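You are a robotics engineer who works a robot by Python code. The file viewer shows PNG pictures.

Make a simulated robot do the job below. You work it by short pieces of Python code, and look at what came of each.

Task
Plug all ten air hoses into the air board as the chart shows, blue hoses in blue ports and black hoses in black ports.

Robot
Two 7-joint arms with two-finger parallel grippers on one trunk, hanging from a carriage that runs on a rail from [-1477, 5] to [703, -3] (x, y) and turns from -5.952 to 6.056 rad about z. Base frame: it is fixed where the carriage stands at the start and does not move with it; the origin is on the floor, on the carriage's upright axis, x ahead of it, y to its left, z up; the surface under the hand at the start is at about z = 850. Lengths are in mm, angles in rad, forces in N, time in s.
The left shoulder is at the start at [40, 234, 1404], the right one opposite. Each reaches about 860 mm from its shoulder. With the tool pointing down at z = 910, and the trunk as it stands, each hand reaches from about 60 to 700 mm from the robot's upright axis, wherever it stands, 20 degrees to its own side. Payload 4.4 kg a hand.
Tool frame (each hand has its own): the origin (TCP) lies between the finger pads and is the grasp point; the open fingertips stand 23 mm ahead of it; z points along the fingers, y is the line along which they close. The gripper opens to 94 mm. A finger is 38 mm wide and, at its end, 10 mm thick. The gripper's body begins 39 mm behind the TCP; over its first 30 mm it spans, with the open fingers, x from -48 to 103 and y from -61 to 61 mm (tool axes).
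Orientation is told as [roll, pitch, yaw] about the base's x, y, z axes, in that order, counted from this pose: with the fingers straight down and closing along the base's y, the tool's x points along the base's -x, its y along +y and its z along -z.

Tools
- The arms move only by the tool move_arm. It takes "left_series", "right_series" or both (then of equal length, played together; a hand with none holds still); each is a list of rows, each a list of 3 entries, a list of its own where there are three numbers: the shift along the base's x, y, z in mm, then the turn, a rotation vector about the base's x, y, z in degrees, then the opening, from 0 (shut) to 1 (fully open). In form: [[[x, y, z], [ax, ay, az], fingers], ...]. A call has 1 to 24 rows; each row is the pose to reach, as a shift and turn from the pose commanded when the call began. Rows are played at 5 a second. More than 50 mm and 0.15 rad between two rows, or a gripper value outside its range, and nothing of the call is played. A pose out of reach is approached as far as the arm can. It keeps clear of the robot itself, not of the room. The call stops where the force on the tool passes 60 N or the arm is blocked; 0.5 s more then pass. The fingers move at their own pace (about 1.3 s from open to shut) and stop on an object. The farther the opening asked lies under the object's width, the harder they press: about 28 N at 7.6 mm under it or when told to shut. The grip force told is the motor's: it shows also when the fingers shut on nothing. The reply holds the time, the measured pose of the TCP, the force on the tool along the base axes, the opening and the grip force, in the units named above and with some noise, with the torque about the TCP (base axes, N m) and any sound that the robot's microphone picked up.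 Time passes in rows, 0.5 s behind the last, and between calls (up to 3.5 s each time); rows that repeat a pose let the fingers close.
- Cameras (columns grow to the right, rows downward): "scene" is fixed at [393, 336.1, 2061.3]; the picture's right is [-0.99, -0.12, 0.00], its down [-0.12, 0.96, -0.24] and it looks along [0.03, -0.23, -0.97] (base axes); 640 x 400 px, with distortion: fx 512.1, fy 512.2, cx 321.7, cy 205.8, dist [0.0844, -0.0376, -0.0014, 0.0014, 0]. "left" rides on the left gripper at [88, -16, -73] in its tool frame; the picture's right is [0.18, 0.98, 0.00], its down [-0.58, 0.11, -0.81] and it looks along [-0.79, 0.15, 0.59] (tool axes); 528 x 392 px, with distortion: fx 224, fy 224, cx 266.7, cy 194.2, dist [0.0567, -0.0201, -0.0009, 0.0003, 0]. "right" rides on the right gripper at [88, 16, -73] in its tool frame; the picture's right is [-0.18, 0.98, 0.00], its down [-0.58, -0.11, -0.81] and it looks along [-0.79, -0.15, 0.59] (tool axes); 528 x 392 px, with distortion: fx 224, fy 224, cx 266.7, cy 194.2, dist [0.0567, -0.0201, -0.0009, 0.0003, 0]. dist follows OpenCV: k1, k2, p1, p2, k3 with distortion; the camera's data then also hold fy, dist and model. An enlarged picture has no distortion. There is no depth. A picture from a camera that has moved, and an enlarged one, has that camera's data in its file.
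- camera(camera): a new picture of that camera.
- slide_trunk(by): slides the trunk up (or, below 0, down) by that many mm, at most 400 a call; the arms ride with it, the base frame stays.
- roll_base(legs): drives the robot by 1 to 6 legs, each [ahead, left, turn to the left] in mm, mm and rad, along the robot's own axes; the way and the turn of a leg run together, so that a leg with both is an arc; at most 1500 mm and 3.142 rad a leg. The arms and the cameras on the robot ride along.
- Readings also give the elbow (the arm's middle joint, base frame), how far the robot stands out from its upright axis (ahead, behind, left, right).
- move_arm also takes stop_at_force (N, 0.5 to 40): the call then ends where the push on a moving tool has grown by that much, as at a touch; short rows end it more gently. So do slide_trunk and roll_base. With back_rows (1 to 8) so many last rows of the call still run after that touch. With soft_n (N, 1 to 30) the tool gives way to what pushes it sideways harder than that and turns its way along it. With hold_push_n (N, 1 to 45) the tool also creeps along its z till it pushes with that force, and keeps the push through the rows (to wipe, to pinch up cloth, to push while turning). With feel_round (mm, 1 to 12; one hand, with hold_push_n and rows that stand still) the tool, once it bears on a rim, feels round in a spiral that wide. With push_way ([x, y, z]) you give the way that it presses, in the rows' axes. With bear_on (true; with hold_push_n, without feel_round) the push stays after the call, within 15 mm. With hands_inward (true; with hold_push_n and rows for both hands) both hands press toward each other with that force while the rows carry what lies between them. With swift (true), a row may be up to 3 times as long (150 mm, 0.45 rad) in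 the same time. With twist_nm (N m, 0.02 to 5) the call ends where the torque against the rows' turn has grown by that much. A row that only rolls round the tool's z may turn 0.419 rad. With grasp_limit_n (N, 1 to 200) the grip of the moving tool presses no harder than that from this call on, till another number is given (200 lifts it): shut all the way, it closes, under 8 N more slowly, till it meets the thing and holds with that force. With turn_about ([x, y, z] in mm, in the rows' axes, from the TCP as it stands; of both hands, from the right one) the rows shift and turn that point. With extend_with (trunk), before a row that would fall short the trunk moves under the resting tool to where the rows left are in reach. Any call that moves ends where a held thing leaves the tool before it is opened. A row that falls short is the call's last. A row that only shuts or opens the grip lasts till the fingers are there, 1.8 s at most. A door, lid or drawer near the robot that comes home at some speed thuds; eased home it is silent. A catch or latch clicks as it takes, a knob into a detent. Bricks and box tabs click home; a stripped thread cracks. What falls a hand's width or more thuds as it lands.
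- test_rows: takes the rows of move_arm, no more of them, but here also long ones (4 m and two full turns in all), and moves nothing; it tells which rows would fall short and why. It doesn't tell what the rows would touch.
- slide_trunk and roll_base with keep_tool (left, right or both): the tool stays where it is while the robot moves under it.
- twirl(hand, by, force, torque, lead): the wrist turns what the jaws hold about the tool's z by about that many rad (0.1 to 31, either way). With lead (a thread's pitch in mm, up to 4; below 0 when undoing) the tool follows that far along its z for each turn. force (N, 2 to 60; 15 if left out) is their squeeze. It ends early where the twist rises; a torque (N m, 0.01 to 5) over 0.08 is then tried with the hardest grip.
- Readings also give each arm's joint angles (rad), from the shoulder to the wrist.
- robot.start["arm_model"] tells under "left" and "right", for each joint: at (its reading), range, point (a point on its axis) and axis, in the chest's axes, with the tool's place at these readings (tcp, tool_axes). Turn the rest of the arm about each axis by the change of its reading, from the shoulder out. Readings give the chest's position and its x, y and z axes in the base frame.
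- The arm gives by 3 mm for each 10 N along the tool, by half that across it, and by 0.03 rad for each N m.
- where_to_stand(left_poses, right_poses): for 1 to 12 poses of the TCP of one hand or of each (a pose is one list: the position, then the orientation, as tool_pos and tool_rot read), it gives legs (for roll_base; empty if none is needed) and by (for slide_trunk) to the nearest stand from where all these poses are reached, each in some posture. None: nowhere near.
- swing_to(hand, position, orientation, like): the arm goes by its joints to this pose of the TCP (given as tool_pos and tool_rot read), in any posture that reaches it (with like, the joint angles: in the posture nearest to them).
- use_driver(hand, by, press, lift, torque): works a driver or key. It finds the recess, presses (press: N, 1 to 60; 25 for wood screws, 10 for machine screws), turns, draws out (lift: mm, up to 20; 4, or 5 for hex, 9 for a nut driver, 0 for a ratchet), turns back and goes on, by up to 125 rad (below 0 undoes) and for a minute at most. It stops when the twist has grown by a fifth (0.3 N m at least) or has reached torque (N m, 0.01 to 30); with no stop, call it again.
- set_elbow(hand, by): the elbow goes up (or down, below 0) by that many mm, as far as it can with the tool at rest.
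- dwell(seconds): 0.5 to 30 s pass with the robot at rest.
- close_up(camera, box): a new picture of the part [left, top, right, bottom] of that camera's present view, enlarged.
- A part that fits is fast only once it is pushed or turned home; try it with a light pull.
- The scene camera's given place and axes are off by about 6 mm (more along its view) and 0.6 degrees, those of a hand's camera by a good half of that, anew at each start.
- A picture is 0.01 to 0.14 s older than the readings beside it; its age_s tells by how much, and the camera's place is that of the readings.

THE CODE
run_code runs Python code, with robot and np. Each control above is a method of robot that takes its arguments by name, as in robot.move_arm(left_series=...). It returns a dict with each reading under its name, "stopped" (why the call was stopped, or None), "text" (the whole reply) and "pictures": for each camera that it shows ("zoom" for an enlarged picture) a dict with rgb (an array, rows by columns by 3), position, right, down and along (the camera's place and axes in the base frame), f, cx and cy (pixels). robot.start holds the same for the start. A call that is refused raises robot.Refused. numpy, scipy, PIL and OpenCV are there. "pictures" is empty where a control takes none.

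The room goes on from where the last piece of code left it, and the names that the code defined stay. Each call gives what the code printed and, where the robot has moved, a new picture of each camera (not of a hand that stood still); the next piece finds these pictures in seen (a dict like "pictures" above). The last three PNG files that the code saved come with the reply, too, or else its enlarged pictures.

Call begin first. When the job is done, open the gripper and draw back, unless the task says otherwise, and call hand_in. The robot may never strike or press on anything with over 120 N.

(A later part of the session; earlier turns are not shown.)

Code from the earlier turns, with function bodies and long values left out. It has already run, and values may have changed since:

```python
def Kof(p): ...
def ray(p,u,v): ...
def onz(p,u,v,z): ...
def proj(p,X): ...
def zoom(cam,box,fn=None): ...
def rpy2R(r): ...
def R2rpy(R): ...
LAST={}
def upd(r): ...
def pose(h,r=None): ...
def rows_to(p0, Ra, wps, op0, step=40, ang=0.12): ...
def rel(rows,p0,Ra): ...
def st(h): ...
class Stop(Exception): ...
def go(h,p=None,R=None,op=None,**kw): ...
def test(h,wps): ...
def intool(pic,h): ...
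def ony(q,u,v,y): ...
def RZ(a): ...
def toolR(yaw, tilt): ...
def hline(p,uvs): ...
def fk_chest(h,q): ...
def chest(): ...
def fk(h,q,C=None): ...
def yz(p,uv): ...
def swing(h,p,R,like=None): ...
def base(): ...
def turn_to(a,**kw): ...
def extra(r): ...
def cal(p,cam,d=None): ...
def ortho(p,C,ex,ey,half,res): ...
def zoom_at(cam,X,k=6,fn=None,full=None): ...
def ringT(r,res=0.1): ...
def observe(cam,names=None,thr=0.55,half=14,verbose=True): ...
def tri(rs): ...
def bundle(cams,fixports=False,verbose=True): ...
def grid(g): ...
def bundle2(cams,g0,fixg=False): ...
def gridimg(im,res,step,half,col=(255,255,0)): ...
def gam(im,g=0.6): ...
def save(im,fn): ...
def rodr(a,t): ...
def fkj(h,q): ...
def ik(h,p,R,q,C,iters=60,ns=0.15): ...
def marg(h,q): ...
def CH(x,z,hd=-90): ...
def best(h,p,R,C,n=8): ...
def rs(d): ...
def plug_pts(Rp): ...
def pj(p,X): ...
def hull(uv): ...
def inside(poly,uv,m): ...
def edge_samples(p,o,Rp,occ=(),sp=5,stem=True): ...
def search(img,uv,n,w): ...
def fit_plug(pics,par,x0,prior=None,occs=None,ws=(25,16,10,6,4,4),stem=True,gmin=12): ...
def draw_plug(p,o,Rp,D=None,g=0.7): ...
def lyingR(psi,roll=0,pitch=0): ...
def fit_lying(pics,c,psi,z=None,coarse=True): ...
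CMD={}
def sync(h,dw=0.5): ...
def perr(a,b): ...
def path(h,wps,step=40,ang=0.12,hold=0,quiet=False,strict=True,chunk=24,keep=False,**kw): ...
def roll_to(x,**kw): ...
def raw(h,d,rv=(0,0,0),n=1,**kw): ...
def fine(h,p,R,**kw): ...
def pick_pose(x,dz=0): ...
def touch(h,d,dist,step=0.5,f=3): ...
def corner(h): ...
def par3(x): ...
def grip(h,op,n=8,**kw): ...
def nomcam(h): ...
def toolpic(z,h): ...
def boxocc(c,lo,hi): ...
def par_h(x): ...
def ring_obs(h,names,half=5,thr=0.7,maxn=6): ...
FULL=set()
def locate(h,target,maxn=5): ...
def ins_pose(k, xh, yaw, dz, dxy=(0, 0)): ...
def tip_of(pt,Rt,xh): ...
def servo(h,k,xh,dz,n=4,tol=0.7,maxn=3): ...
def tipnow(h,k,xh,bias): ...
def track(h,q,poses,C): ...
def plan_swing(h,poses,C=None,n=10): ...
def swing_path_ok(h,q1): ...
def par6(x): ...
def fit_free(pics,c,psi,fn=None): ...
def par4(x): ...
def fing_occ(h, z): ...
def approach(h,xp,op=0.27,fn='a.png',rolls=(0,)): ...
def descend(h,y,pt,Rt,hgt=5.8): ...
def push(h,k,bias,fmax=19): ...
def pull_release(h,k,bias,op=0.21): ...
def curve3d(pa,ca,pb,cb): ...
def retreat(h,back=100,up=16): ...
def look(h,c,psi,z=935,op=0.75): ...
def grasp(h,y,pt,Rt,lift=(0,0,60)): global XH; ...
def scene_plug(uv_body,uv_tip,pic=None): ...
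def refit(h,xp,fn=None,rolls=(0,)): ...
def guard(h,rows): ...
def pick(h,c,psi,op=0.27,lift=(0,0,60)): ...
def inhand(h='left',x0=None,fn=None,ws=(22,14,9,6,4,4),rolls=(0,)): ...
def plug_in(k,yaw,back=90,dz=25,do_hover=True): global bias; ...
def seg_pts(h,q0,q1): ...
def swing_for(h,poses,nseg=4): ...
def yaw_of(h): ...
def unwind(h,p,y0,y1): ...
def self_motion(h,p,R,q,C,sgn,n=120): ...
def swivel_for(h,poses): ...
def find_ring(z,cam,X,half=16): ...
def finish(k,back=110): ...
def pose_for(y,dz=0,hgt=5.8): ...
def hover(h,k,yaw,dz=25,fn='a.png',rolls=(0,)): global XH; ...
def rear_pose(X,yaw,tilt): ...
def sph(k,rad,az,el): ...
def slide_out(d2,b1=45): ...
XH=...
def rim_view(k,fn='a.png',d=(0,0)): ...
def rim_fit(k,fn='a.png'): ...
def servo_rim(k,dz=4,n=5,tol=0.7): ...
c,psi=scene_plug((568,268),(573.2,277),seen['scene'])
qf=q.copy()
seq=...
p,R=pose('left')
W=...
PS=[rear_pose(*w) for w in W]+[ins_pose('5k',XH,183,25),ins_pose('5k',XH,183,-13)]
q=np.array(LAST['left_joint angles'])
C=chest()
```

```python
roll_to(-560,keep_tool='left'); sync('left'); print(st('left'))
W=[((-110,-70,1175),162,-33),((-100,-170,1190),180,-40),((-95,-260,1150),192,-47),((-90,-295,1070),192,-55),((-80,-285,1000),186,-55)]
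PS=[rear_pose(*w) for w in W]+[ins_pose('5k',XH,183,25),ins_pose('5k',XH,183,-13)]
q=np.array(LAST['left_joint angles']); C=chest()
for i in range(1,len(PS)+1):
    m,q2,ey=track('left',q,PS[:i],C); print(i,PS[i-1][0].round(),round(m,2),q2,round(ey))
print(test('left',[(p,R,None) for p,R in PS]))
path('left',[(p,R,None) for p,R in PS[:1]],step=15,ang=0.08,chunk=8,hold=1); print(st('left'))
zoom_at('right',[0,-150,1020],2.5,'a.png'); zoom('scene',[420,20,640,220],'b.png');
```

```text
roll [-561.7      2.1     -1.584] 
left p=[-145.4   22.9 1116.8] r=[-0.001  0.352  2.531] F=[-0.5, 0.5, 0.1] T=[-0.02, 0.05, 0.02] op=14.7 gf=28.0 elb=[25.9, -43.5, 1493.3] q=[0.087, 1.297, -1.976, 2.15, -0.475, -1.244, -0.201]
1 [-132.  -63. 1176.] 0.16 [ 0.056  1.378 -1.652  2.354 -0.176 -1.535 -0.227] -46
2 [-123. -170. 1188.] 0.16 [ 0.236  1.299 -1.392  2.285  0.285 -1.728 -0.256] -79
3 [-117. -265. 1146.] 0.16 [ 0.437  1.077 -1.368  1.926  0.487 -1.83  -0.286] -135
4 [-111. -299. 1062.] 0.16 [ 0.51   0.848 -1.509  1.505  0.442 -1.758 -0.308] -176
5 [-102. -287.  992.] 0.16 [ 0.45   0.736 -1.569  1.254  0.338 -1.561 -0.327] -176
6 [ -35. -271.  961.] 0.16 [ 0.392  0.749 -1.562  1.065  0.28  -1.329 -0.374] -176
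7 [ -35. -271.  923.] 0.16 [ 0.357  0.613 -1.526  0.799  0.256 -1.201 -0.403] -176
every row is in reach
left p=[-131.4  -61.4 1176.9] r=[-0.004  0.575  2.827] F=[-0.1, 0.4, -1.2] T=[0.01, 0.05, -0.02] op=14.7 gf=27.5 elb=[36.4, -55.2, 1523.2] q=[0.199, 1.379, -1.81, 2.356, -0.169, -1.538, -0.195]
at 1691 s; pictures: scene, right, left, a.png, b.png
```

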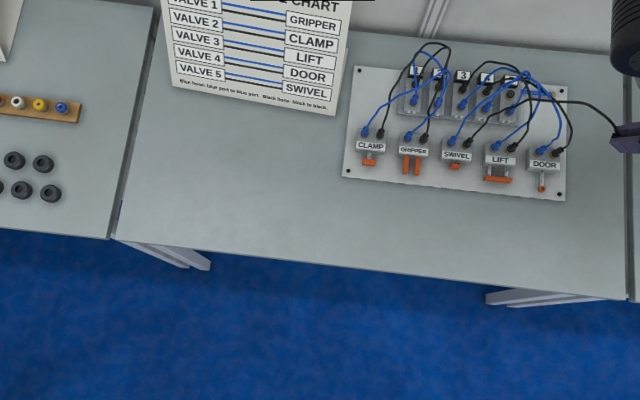

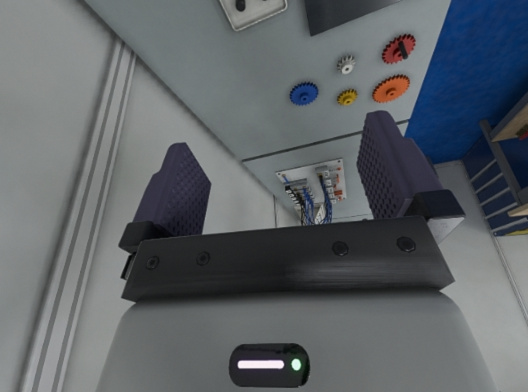

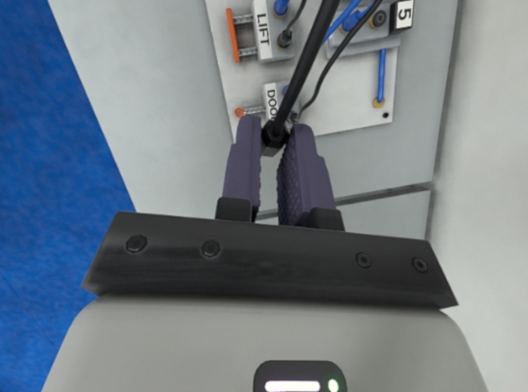

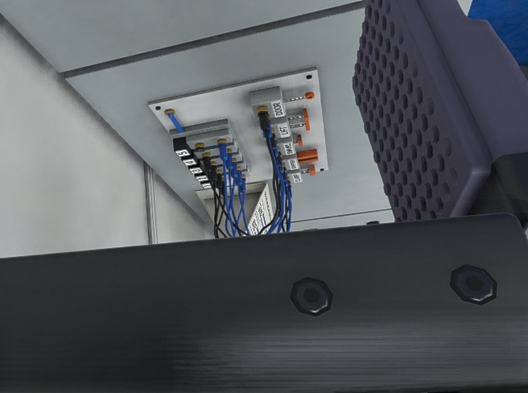

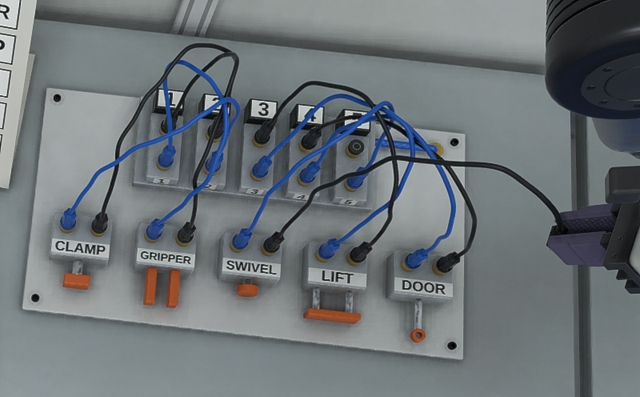

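```python
path('left',[(p,R,None) for p,R in PS[1:3]],step=15,ang=0.08,chunk=6,hold=1); print(st('left'))
zoom('scene',[420,0,640,200],'b.png');
```

```text
left p=[-116.5 -264.5 1148.3] r=[-0.002  0.817 -2.934] F=[-0.9, -0.9, -0.1] T=[0.01, 0.0, 0.0] op=14.7 gf=28.3 elb=[-8.7, -147.9, 1450.2] q=[0.536, 1.094, -1.489, 1.939, 0.534, -1.805, -0.243]
at 1695 s; pictures: scene, left, b.png
```

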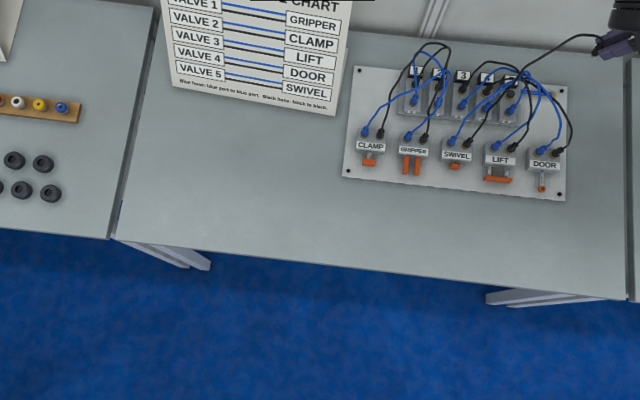

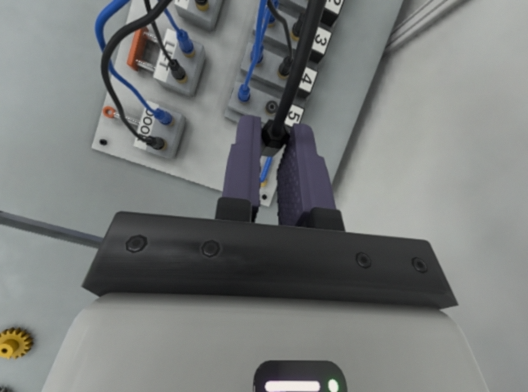

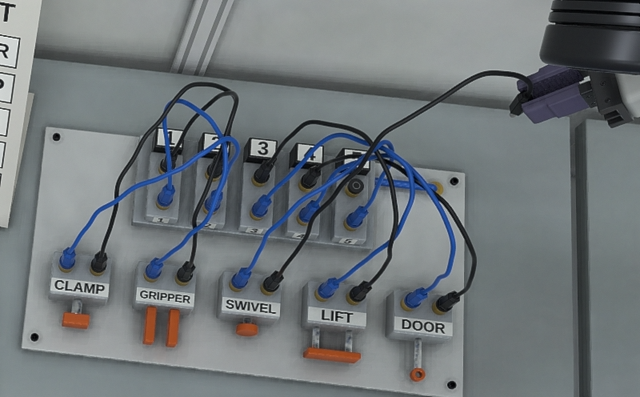

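```python
path('left',[(p,R,None) for p,R in PS[3:5]],step=12,ang=0.08,chunk=6,hold=1); print(st('left'))
zoom('scene',[420,0,640,200],'b.png');
```

```text
left p=[-100.9 -288.9  990.8] r=[-0.007  0.96  -3.041] F=[-0.4, -0.1, 0.0] T=[0.0, -0.04, 0.0] op=14.7 gf=27.5 elb=[-99.3, -178.6, 1356.4] q=[0.469, 0.733, -1.599, 1.248, 0.361, -1.553, -0.319]
at 1699 s; pictures: scene, left, b.png
```

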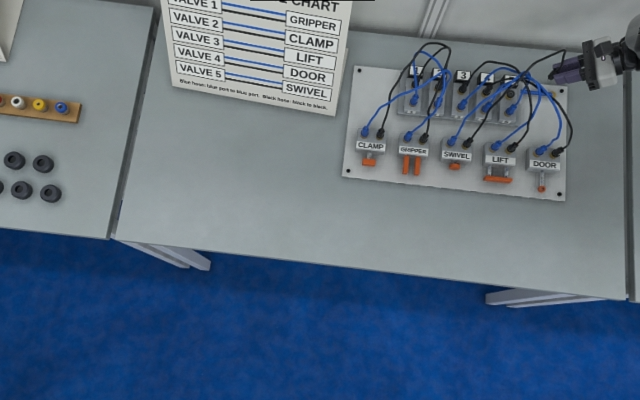

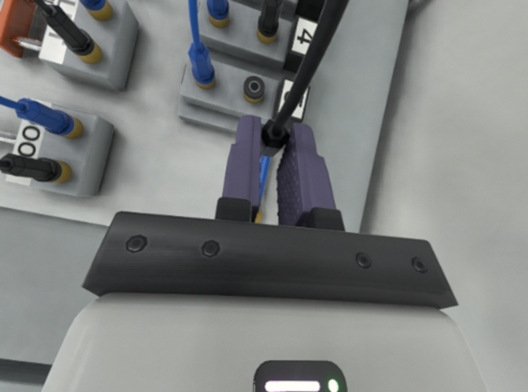

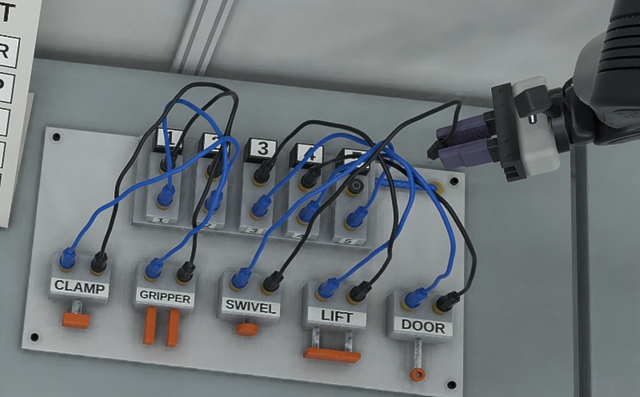

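```python
p,R=ins_pose('5k',XH,183,32); go('left',p+[-25,0,0],R,step=10,hold=1,stop_at_force=5)
hover('left','5k',183,dz=25)
print(st('left'))
tp,sc=rim_fit('5k','b.png')
```

```text
inhand [-0.09  6.94 10.07  0.22 -1.33  0.67] {'n': 42, 'tot': 42, 'inl': 0.9047619047619048}
left p=[ -34.5 -272.4  961.3] r=[ 0.041  0.956 -3.057] F=[-0.4, 0.0, -0.5] T=[-0.02, -0.01, 0.0] op=14.7 gf=28.2 elb=[-95.6, -159.3, 1349.7] q=[0.414, 0.75, -1.613, 1.066, 0.286, -1.325, -0.325]
  rim d [ 0.3  -1.95] score 6 15 tip off [ 1.73  1.3  24.76]
at 1704 s; pictures: scene, left, a.png, b.png
```

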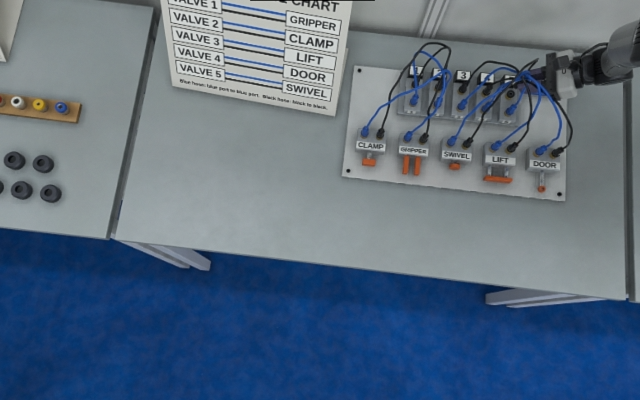

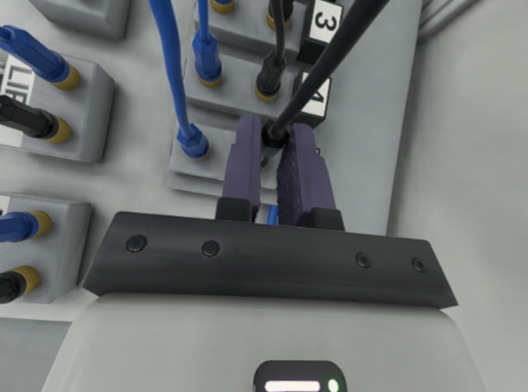

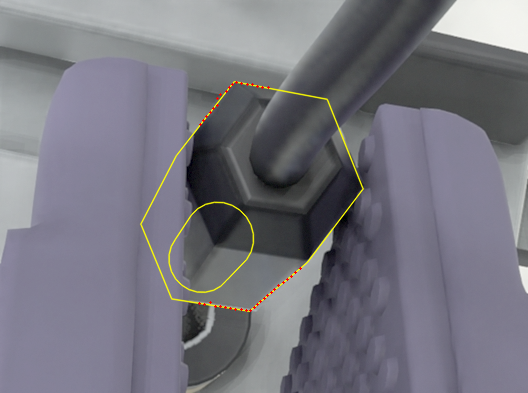

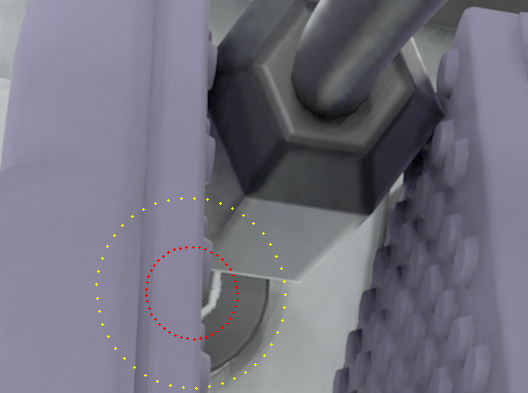

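```python
p5,R5=CMD['left']
go('left',p5+[3,4,0],R5,hold=3)
for i in range(3):
    tp,sc=rim_fit('5k','b.png'); print(pose('left')[0],CMD['left'][0])
    go('left',CMD['left'][0],R5,hold=1)
x,info,im=inhand('left',fn='a.png'); print(XH)
```

```text
rim d [-0.6   0.45] score 1489 30 tip off [ 3.78  3.72 22.13]
[ -32.7 -268.6  959.9] [ -32.652 -267.459  961.506]
  rim d [-0.6   0.45] score 1414 30 tip off [ 3.65  3.59 22.12]
[ -32.8 -268.8  959.9] [ -32.652 -267.459  961.506]
  rim d [-0.6  0.9] score 1376 28 tip off [ 3.64  3.14 22.12]
[ -32.8 -268.8  959.8] [ -32.652 -267.459  961.506]
  inhand [-0.06  6.91 10.   -0.11 -1.68 -0.15] {'n': 41, 'tot': 41, 'inl': 0.926829268292683}
[-0.093  6.944 10.066  0.22  -1.332  0.669]
at 1706 s; pictures: scene, left, b.png, a.png
```

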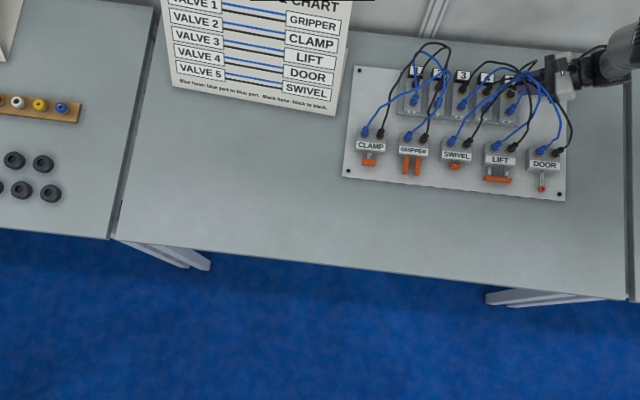

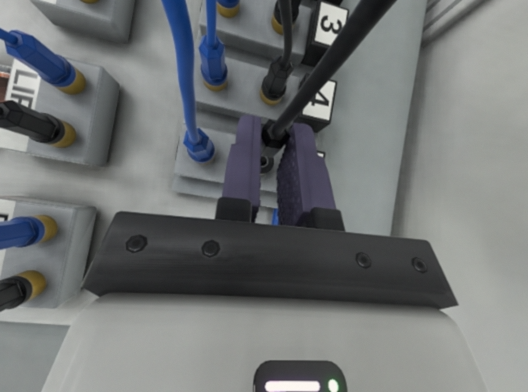

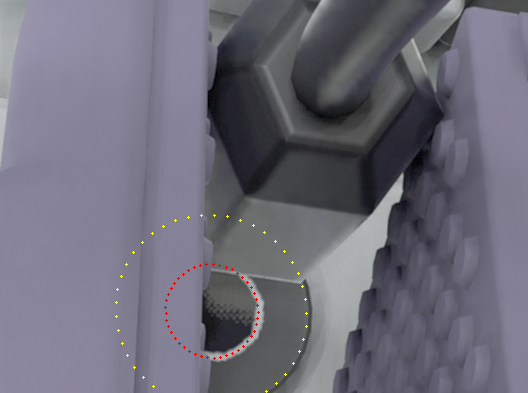

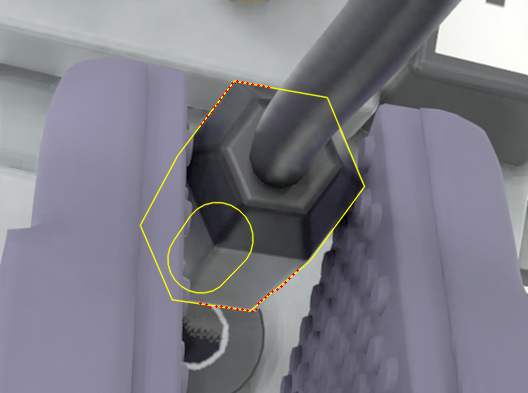

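```python
p,R=CMD['left']; go('left',p+[-3.3,-3.0,-12],R,step=4,hold=3,stop_at_force=6)
tp,sc=rim_fit('5k','b.png'); print(st('left'),CMD['left'][0])
```

```text
rim d [ 0.75 -0.75] score 382 9 tip off [-0.67  2.   10.77]
left p=[ -36.3 -269.   948.2] r=[ 0.037  0.956 -3.06 ] F=[0.0, 1.0, -0.3] T=[-0.01, 0.02, -0.02] op=14.7 gf=28.1 elb=[-106.3, -158.8, 1342.2] q=[0.401, 0.712, -1.611, 1.0, 0.283, -1.293, -0.323] [ -35.952 -270.459  949.506]
at 1708 s; pictures: scene, left, b.png
```

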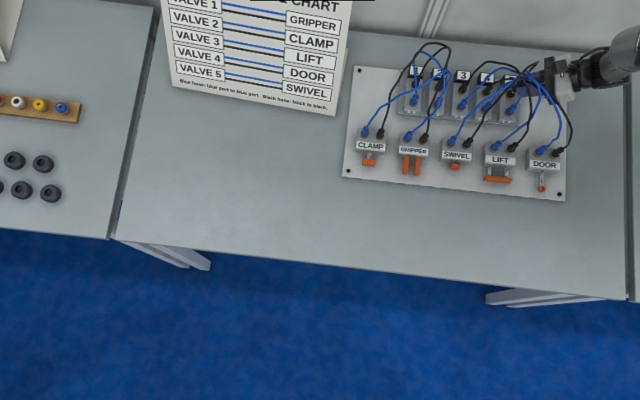

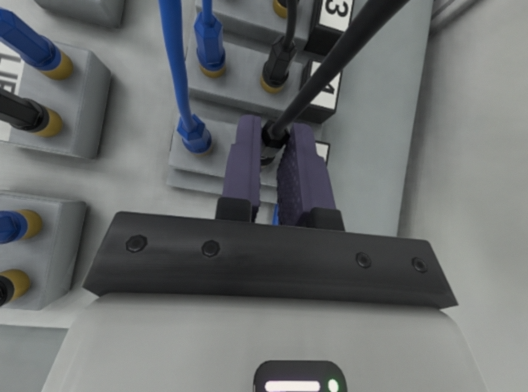

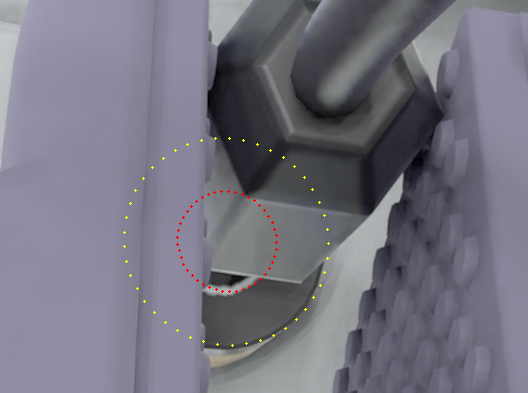

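```python
p,R=CMD['left']; go('left',p+[0.6,-1.0,-5],R,step=3,hold=3,stop_at_force=6)
tp,sc=rim_fit('5k','b.png'); print(st('left'),CMD['left'][0])
```

```text
rim d [-0.3   0.15] score 365 8 tip off [1.01 0.46 5.25]
left p=[ -34.4 -270.4  943.1] r=[ 0.037  0.956 -3.06 ] F=[-0.3, -0.4, -0.3] T=[0.01, 0.01, 0.02] op=14.7 gf=28.1 elb=[-110.7, -159.7, 1337.6] q=[0.398, 0.695, -1.609, 0.96, 0.283, -1.272, -0.33] [ -35.352 -271.459  944.506]
at 1709 s; pictures: scene, left, b.png
```

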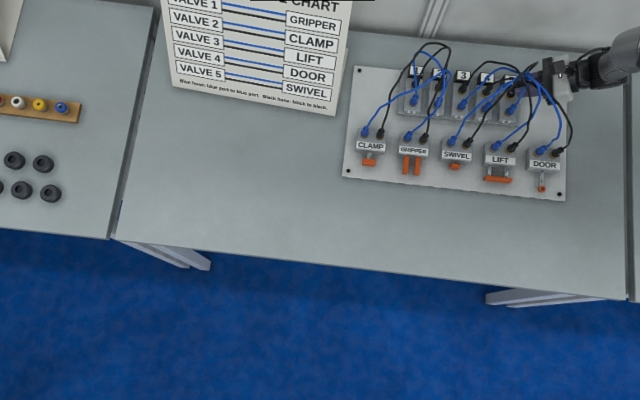

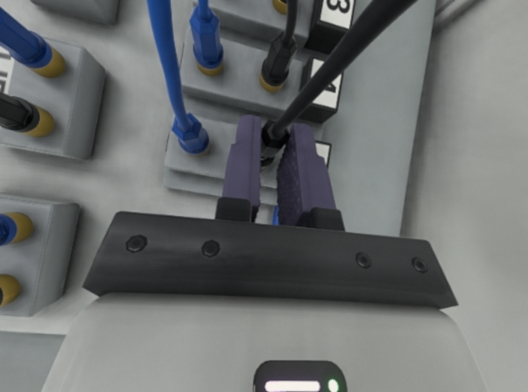

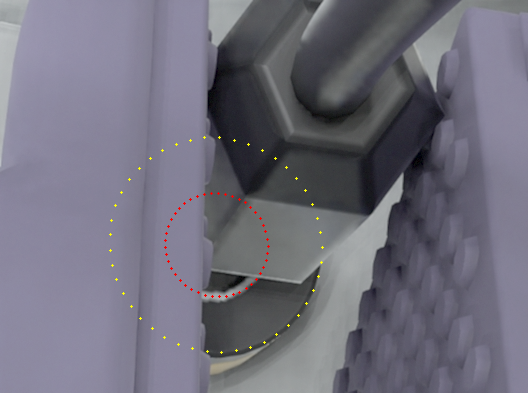

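```python
bias=tp-tip_of(*pose('left'),XH)[0]
p,R=CMD['left']; go('left',p+[-0.5,-0.1,-0.5],R,hold=2)
ok=push('left','5k',bias); print(ok)
if ok: pull_release('left','5k',bias,op=0.2)
print(st('left'))
```

```text
push 1.6:-0 -0.2:2 -1.5:1 -3.9:4 -4.7:3 -5.6:6 -5.8:7 -7.2:11 -10.8:10 -10.0:10 <heard: snap> -12.0:11 -12.1:17 -12.2:21 | end [  0.4   1.1 -12.2] [-3.1  2.5 21.4]
True
  pull [  0.4   1.1 -12.2] -> [ -0.4   1.2 -12.1] [0.7, -1.4, -3.6]
left p=[ -35.7 -269.7  925.8] r=[ 0.039  0.955 -3.06 ] F=[-0.6, -0.5, 0.1] T=[-0.06, -0.01, 0.01] op=18.5 gf=0.0 elb=[-131.7, -159.8, 1324.1] q=[0.382, 0.628, -1.6, 0.833, 0.279, -1.211, -0.34]
at 1727 s; pictures: scene, left
```

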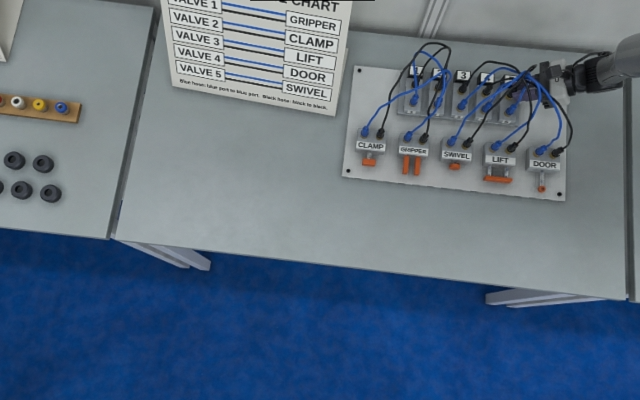

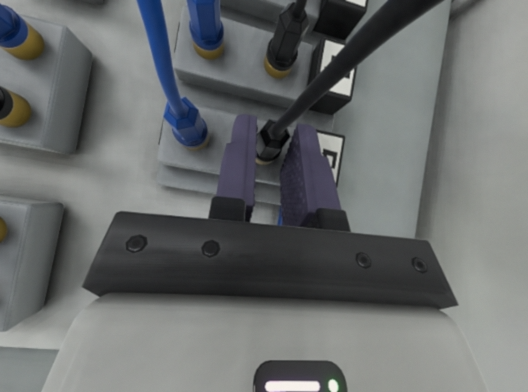

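```python
slide_out((-140,-20),40); print(sorted(FULL),len(FULL))
```

```text
left p=[-215.7 -293.6  941.6] r=[ 0.039  0.955 -3.06 ] F=[0.2, -0.5, 0.1] T=[0.01, 0.04, -0.01] op=18.5 gf=0.1 elb=[-195.8, -186.6, 1306.4] q=[0.438, 0.443, -1.621, 1.025, 0.307, -1.581, -0.269]
['1b', '1k', '2b', '2k', '3b', '3k', '4b', '4k', '5b', '5k', 'Cb', 'Ck', 'Db', 'Dk', 'Gb', 'Gk', 'Lb', 'Lk', 'Sb', 'Sk'] 20
at 1736 s; pictures: scene, left
```

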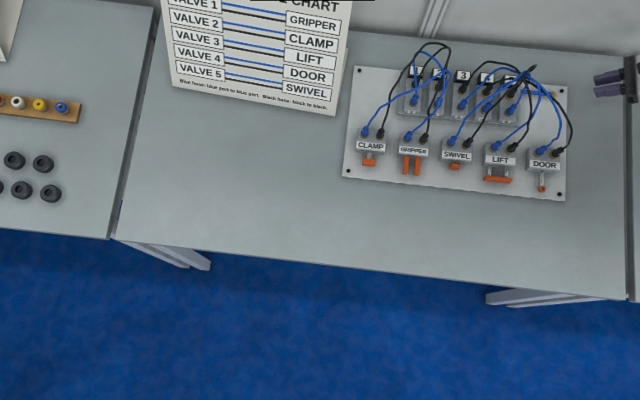

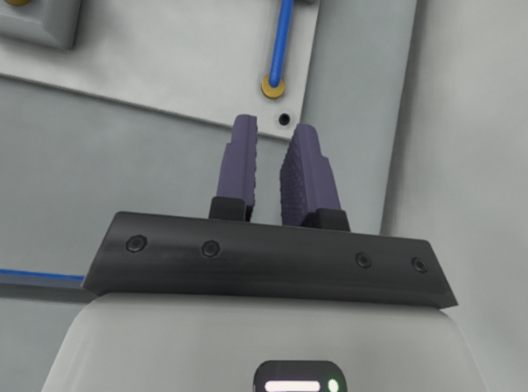

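```python
path('left',[((-240,-260,1000),toolR(185,-50),None),((-280,-110,1050),toolR(183,-20),1.0),((-220,70,1050),toolR(180,0),None)],step=25,ang=0.1,chunk=8,hold=1)
z=zoom('scene',[345,30,590,185],'a.png')
zl=[zoom('scene',b)['rgb'] for b in ([350,35,475,160],[440,45,590,170])]
save(np.vstack(zl),'b.png')
print(st('left'))
```

```text
left p=[-218.6   70.3 1048.4] r=[ 0.001 -0.004 -3.139] F=[0.0, -0.7, 0.2] T=[0.01, 0.0, 0.01] op=93.3 gf=0.0 elb=[1.5, -18.3, 1440.2] q=[-0.112, 1.136, -1.759, 1.976, -0.37, -0.887, 0.333]
at 1742 s; pictures: scene, left, a.png, b.png
```

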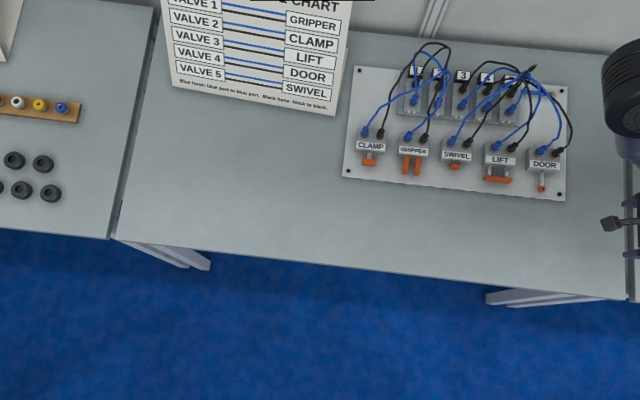

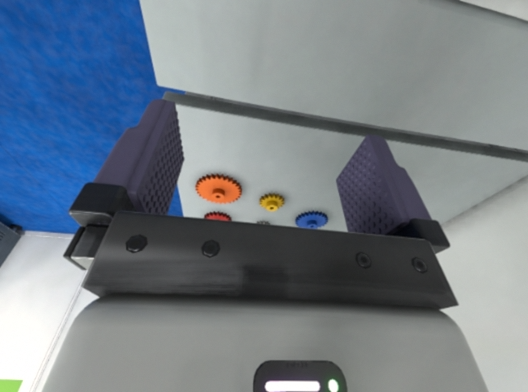

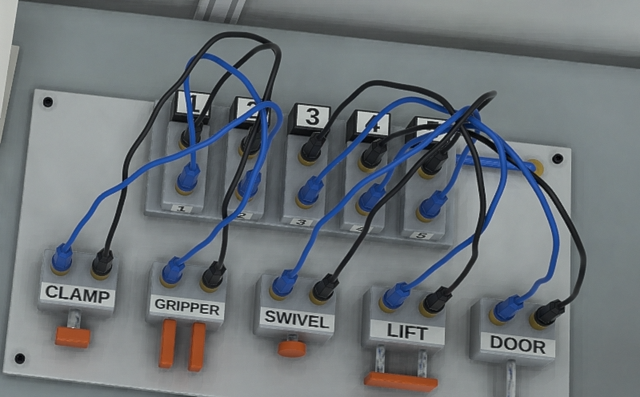

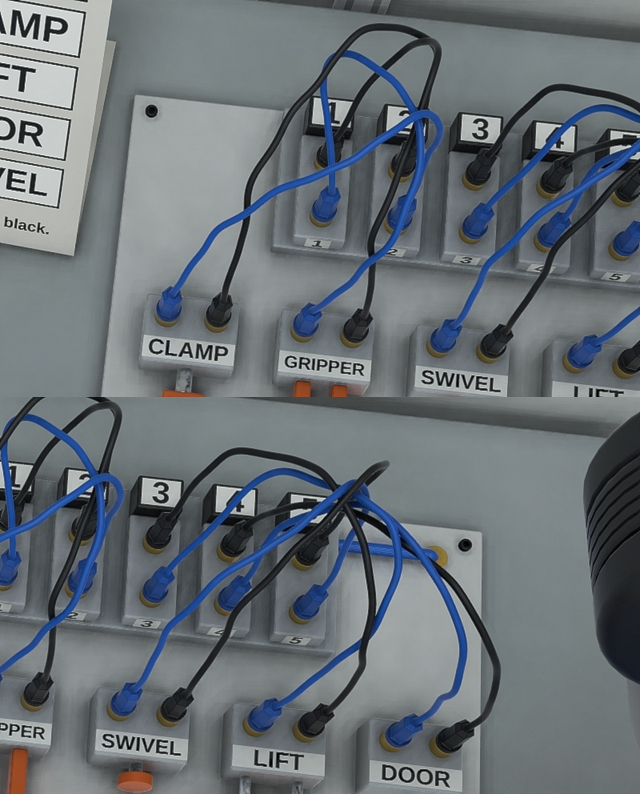

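```python
zoom('scene',[150,0,360,120],'c.png')
unwind('left',(-160,100,1040),180,262)
roll_to(-330); sync('left')
wps=[((70,70,990),toolR(262,25),None)]
print(test('left',wps)); path('left',wps,step=20,ang=0.08,chunk=8,hold=2); print(st('left'))
def flipz(X,k): return gam(zoom_at('left',X,k)['rgb'],0.8)[::-1,::-1]
save(np.vstack([np.hstack([flipz([200,-160,915],3),flipz([100,-170,915],3.5)]),np.hstack([flipz([0,-170,915],3.5),flipz([-70,-140,915],3.5)])]),'a.png')
```

```text
left p=[-160.2   98.8 1039.1] r=[ 0.    -0.005 -1.712] F=[-0.1, 1.0, -1.0] T=[-0.02, 0.01, 0.0] op=93.3 gf=0.1 elb=[9.9, 26.0, 1470.7] q=[-0.464, 1.192, -1.393, 1.848, -0.487, -0.691, 1.756]
  roll [-335.4     -0.9     -1.586] 
every row is in reach
left p=[ 69.7  69.4 989.5] r=[-0.008 -0.433 -1.705] F=[0.7, -1.1, -0.3] T=[0.02, -0.01, 0.01] op=93.3 gf=0.1 elb=[204.8, 71.1, 1429.7] q=[-0.585, 1.018, -1.23, 1.539, -1.262, -0.733, 2.339]
at 1750 s; pictures: scene, right, left, c.png, a.png
```

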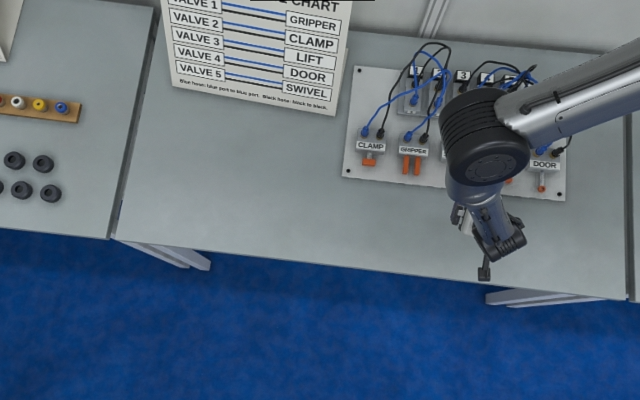

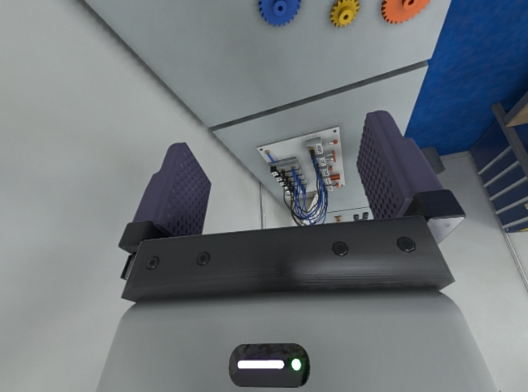

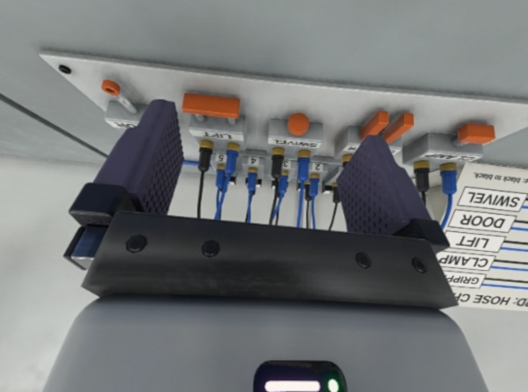

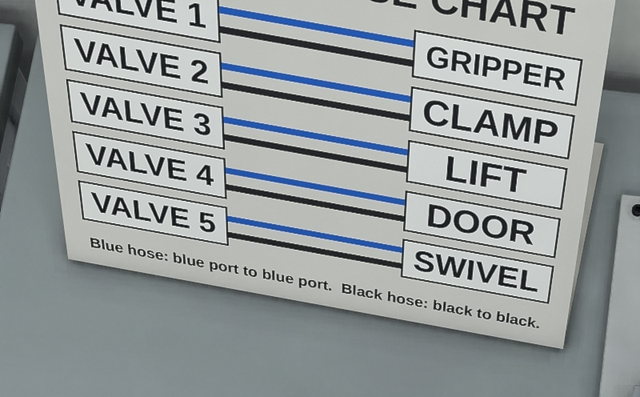

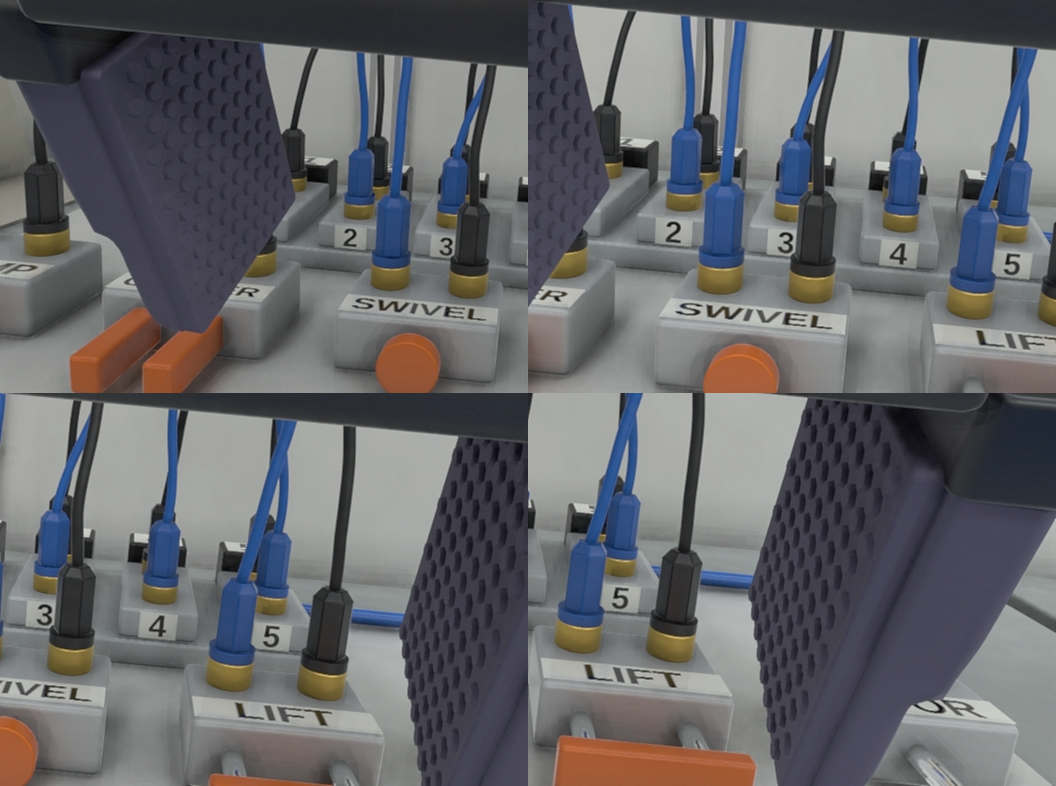

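```python
go('left',(200,70,1000),toolR(262,22),step=20,hold=2,chunk=8)
a1=np.hstack([flipz([250,-170,915],3.2),flipz([150,-200,915],3.5)])
go('left',(-60,70,1000),toolR(262,22),step=20,hold=2,chunk=8)
a2=np.hstack([flipz([30,-220,915],3.5),flipz([-80,-150,915],3.5)])
save(np.vstack([a1,a2]),'a.png'); print(st('left'))
```

```text
left p=[-58.1  69.9 999.9] r=[ 0.004 -0.387 -1.711] F=[0.6, 0.3, 0.4] T=[0.0, -0.01, 0.02] op=93.3 gf=0.0 elb=[165.4, 92.8, 1391.3] q=[-0.564, 0.859, -1.269, 1.726, -0.956, -0.89, 1.883]
at 1755 s; pictures: scene, left, a.png
```

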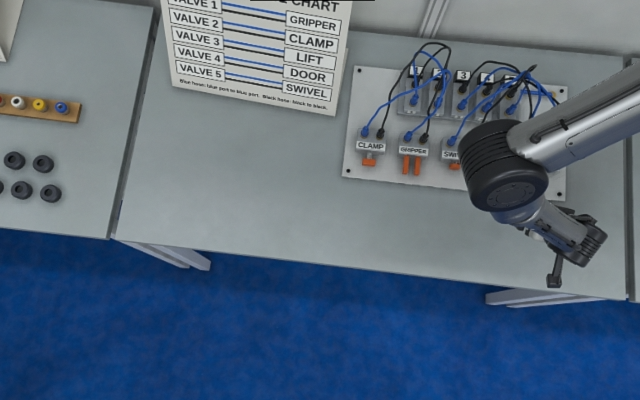

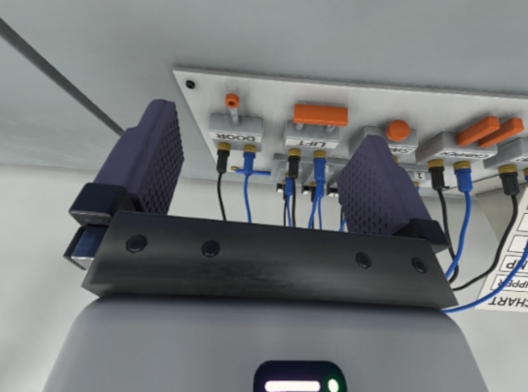

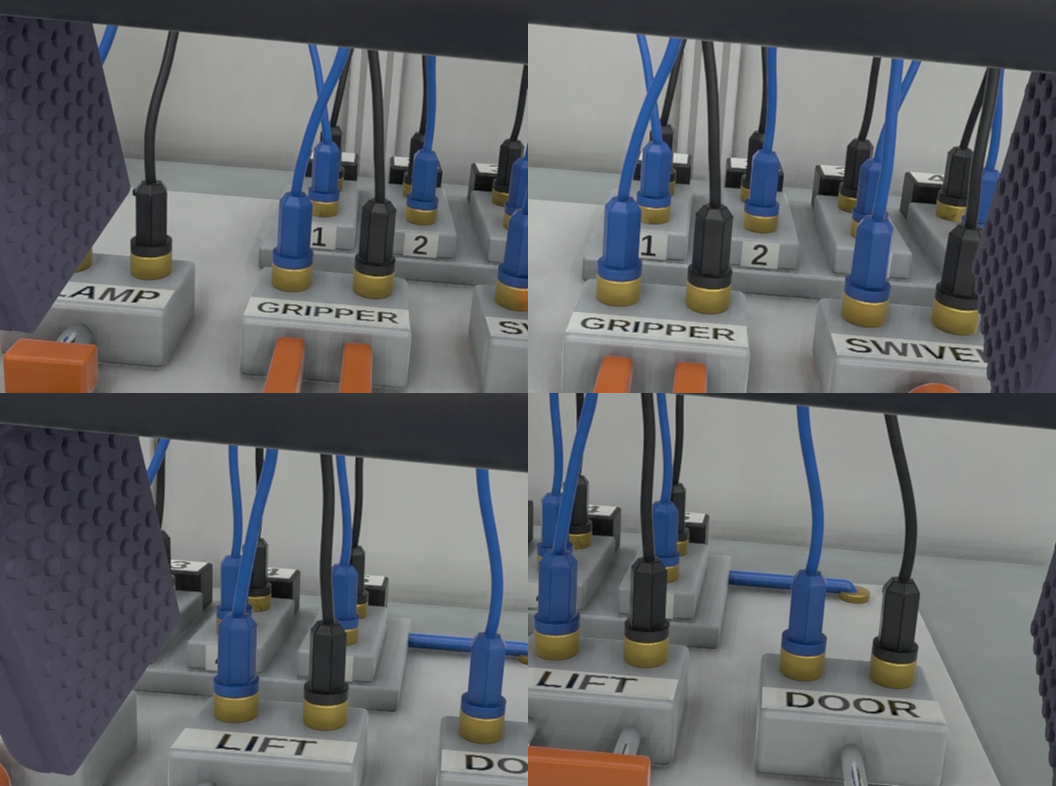

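```python
wps=[((-120,160,1120),toolR(240,0),1.0)]
print(test('left',wps)); path('left',wps,step=25,ang=0.1,chunk=8,hold=2)
roll_to(-480); sync('left')
r=upd(robot.dwell(seconds=3)); print(r['text'][:1500])
zoom('scene',[335,25,595,205],'a.png');
```

```text
every row is in reach
  roll [-480.1      3.3     -1.571] 
time: 1762.5
left_tool_pos: [-268.6, 163.5, 1119.9]
left_tool_rot: [-0.001, -0.002, -2.086]
left_ft_force: [0.5, -0.9, -0.5]
left_mean force: [0.07, 0.0, 0.12]
left_wrist_torque: [0.01, -0.02, -0.02]
left_opening: 93.3
left_finger_force: 0.1
left_joint angles: [-0.623, 0.899, -1.466, 2.131, -0.574, -1.244, 1.182]
left_elbow: [26.1, 107.9, 1412.4]
right_tool_pos: [-883.0, -91.9, 1281.2]
right_tool_rot: [-0.003, -0.266, -0.167]
right_ft_force: [0.0, 0.8, 0.1]
right_mean force: [0.2, 0.1, -0.04]
right_wrist_torque: [0.02, 0.0, 0.03]
right_opening: 93.9
right_finger_force: 0.1
right_joint angles: [-0.579, 2.023, -0.974, 2.505, -0.415, -0.342, 0.789]
right_elbow: [-1065.6, -130.6, 1727.5]
trunk travel left (down, up): [-758.0, 12.0]
robot x, y, heading: [-480.6, 3.3, -1.571]
stands out: [271.0, 275.0, 577.0, 661.0]
chest position: [-481.4, 2.5, 1622.4]
chest axes: [[-0.0008, -1.0, 0.0], [1.0, -0.0008, 0.0], [0.0, 0.0, 1.0]]
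stops so far: 1
at 1763 s; pictures: scene, right, left, a.png
```

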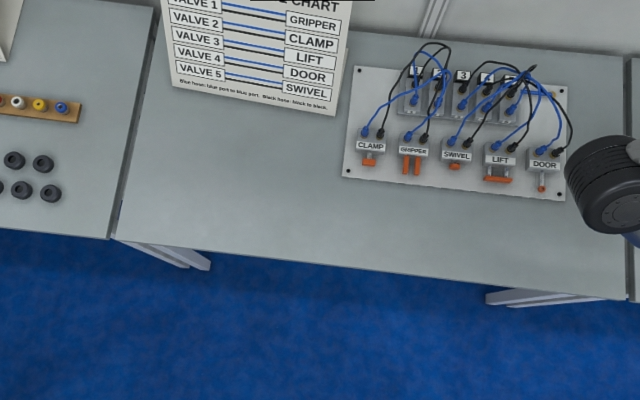

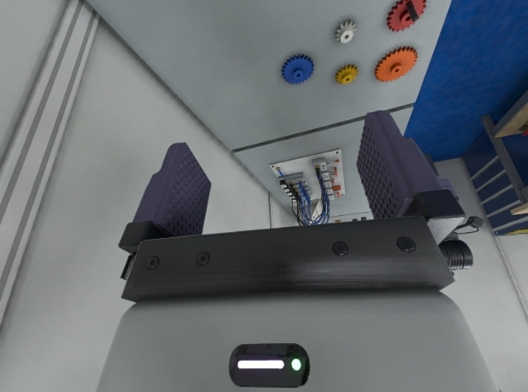

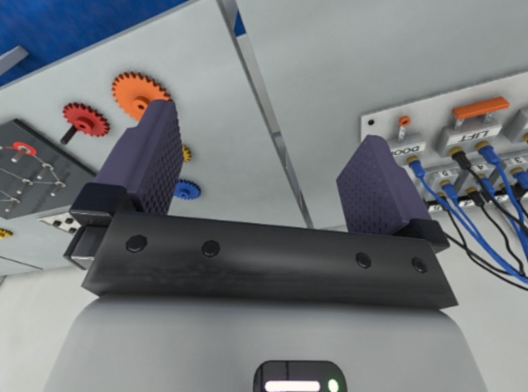

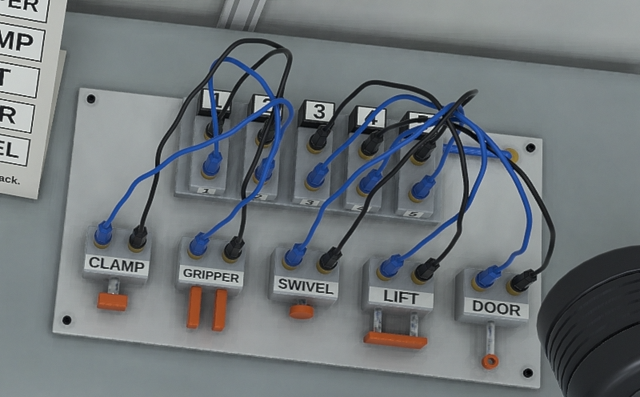

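Request:
hand_in()

```text
Handed in.
```

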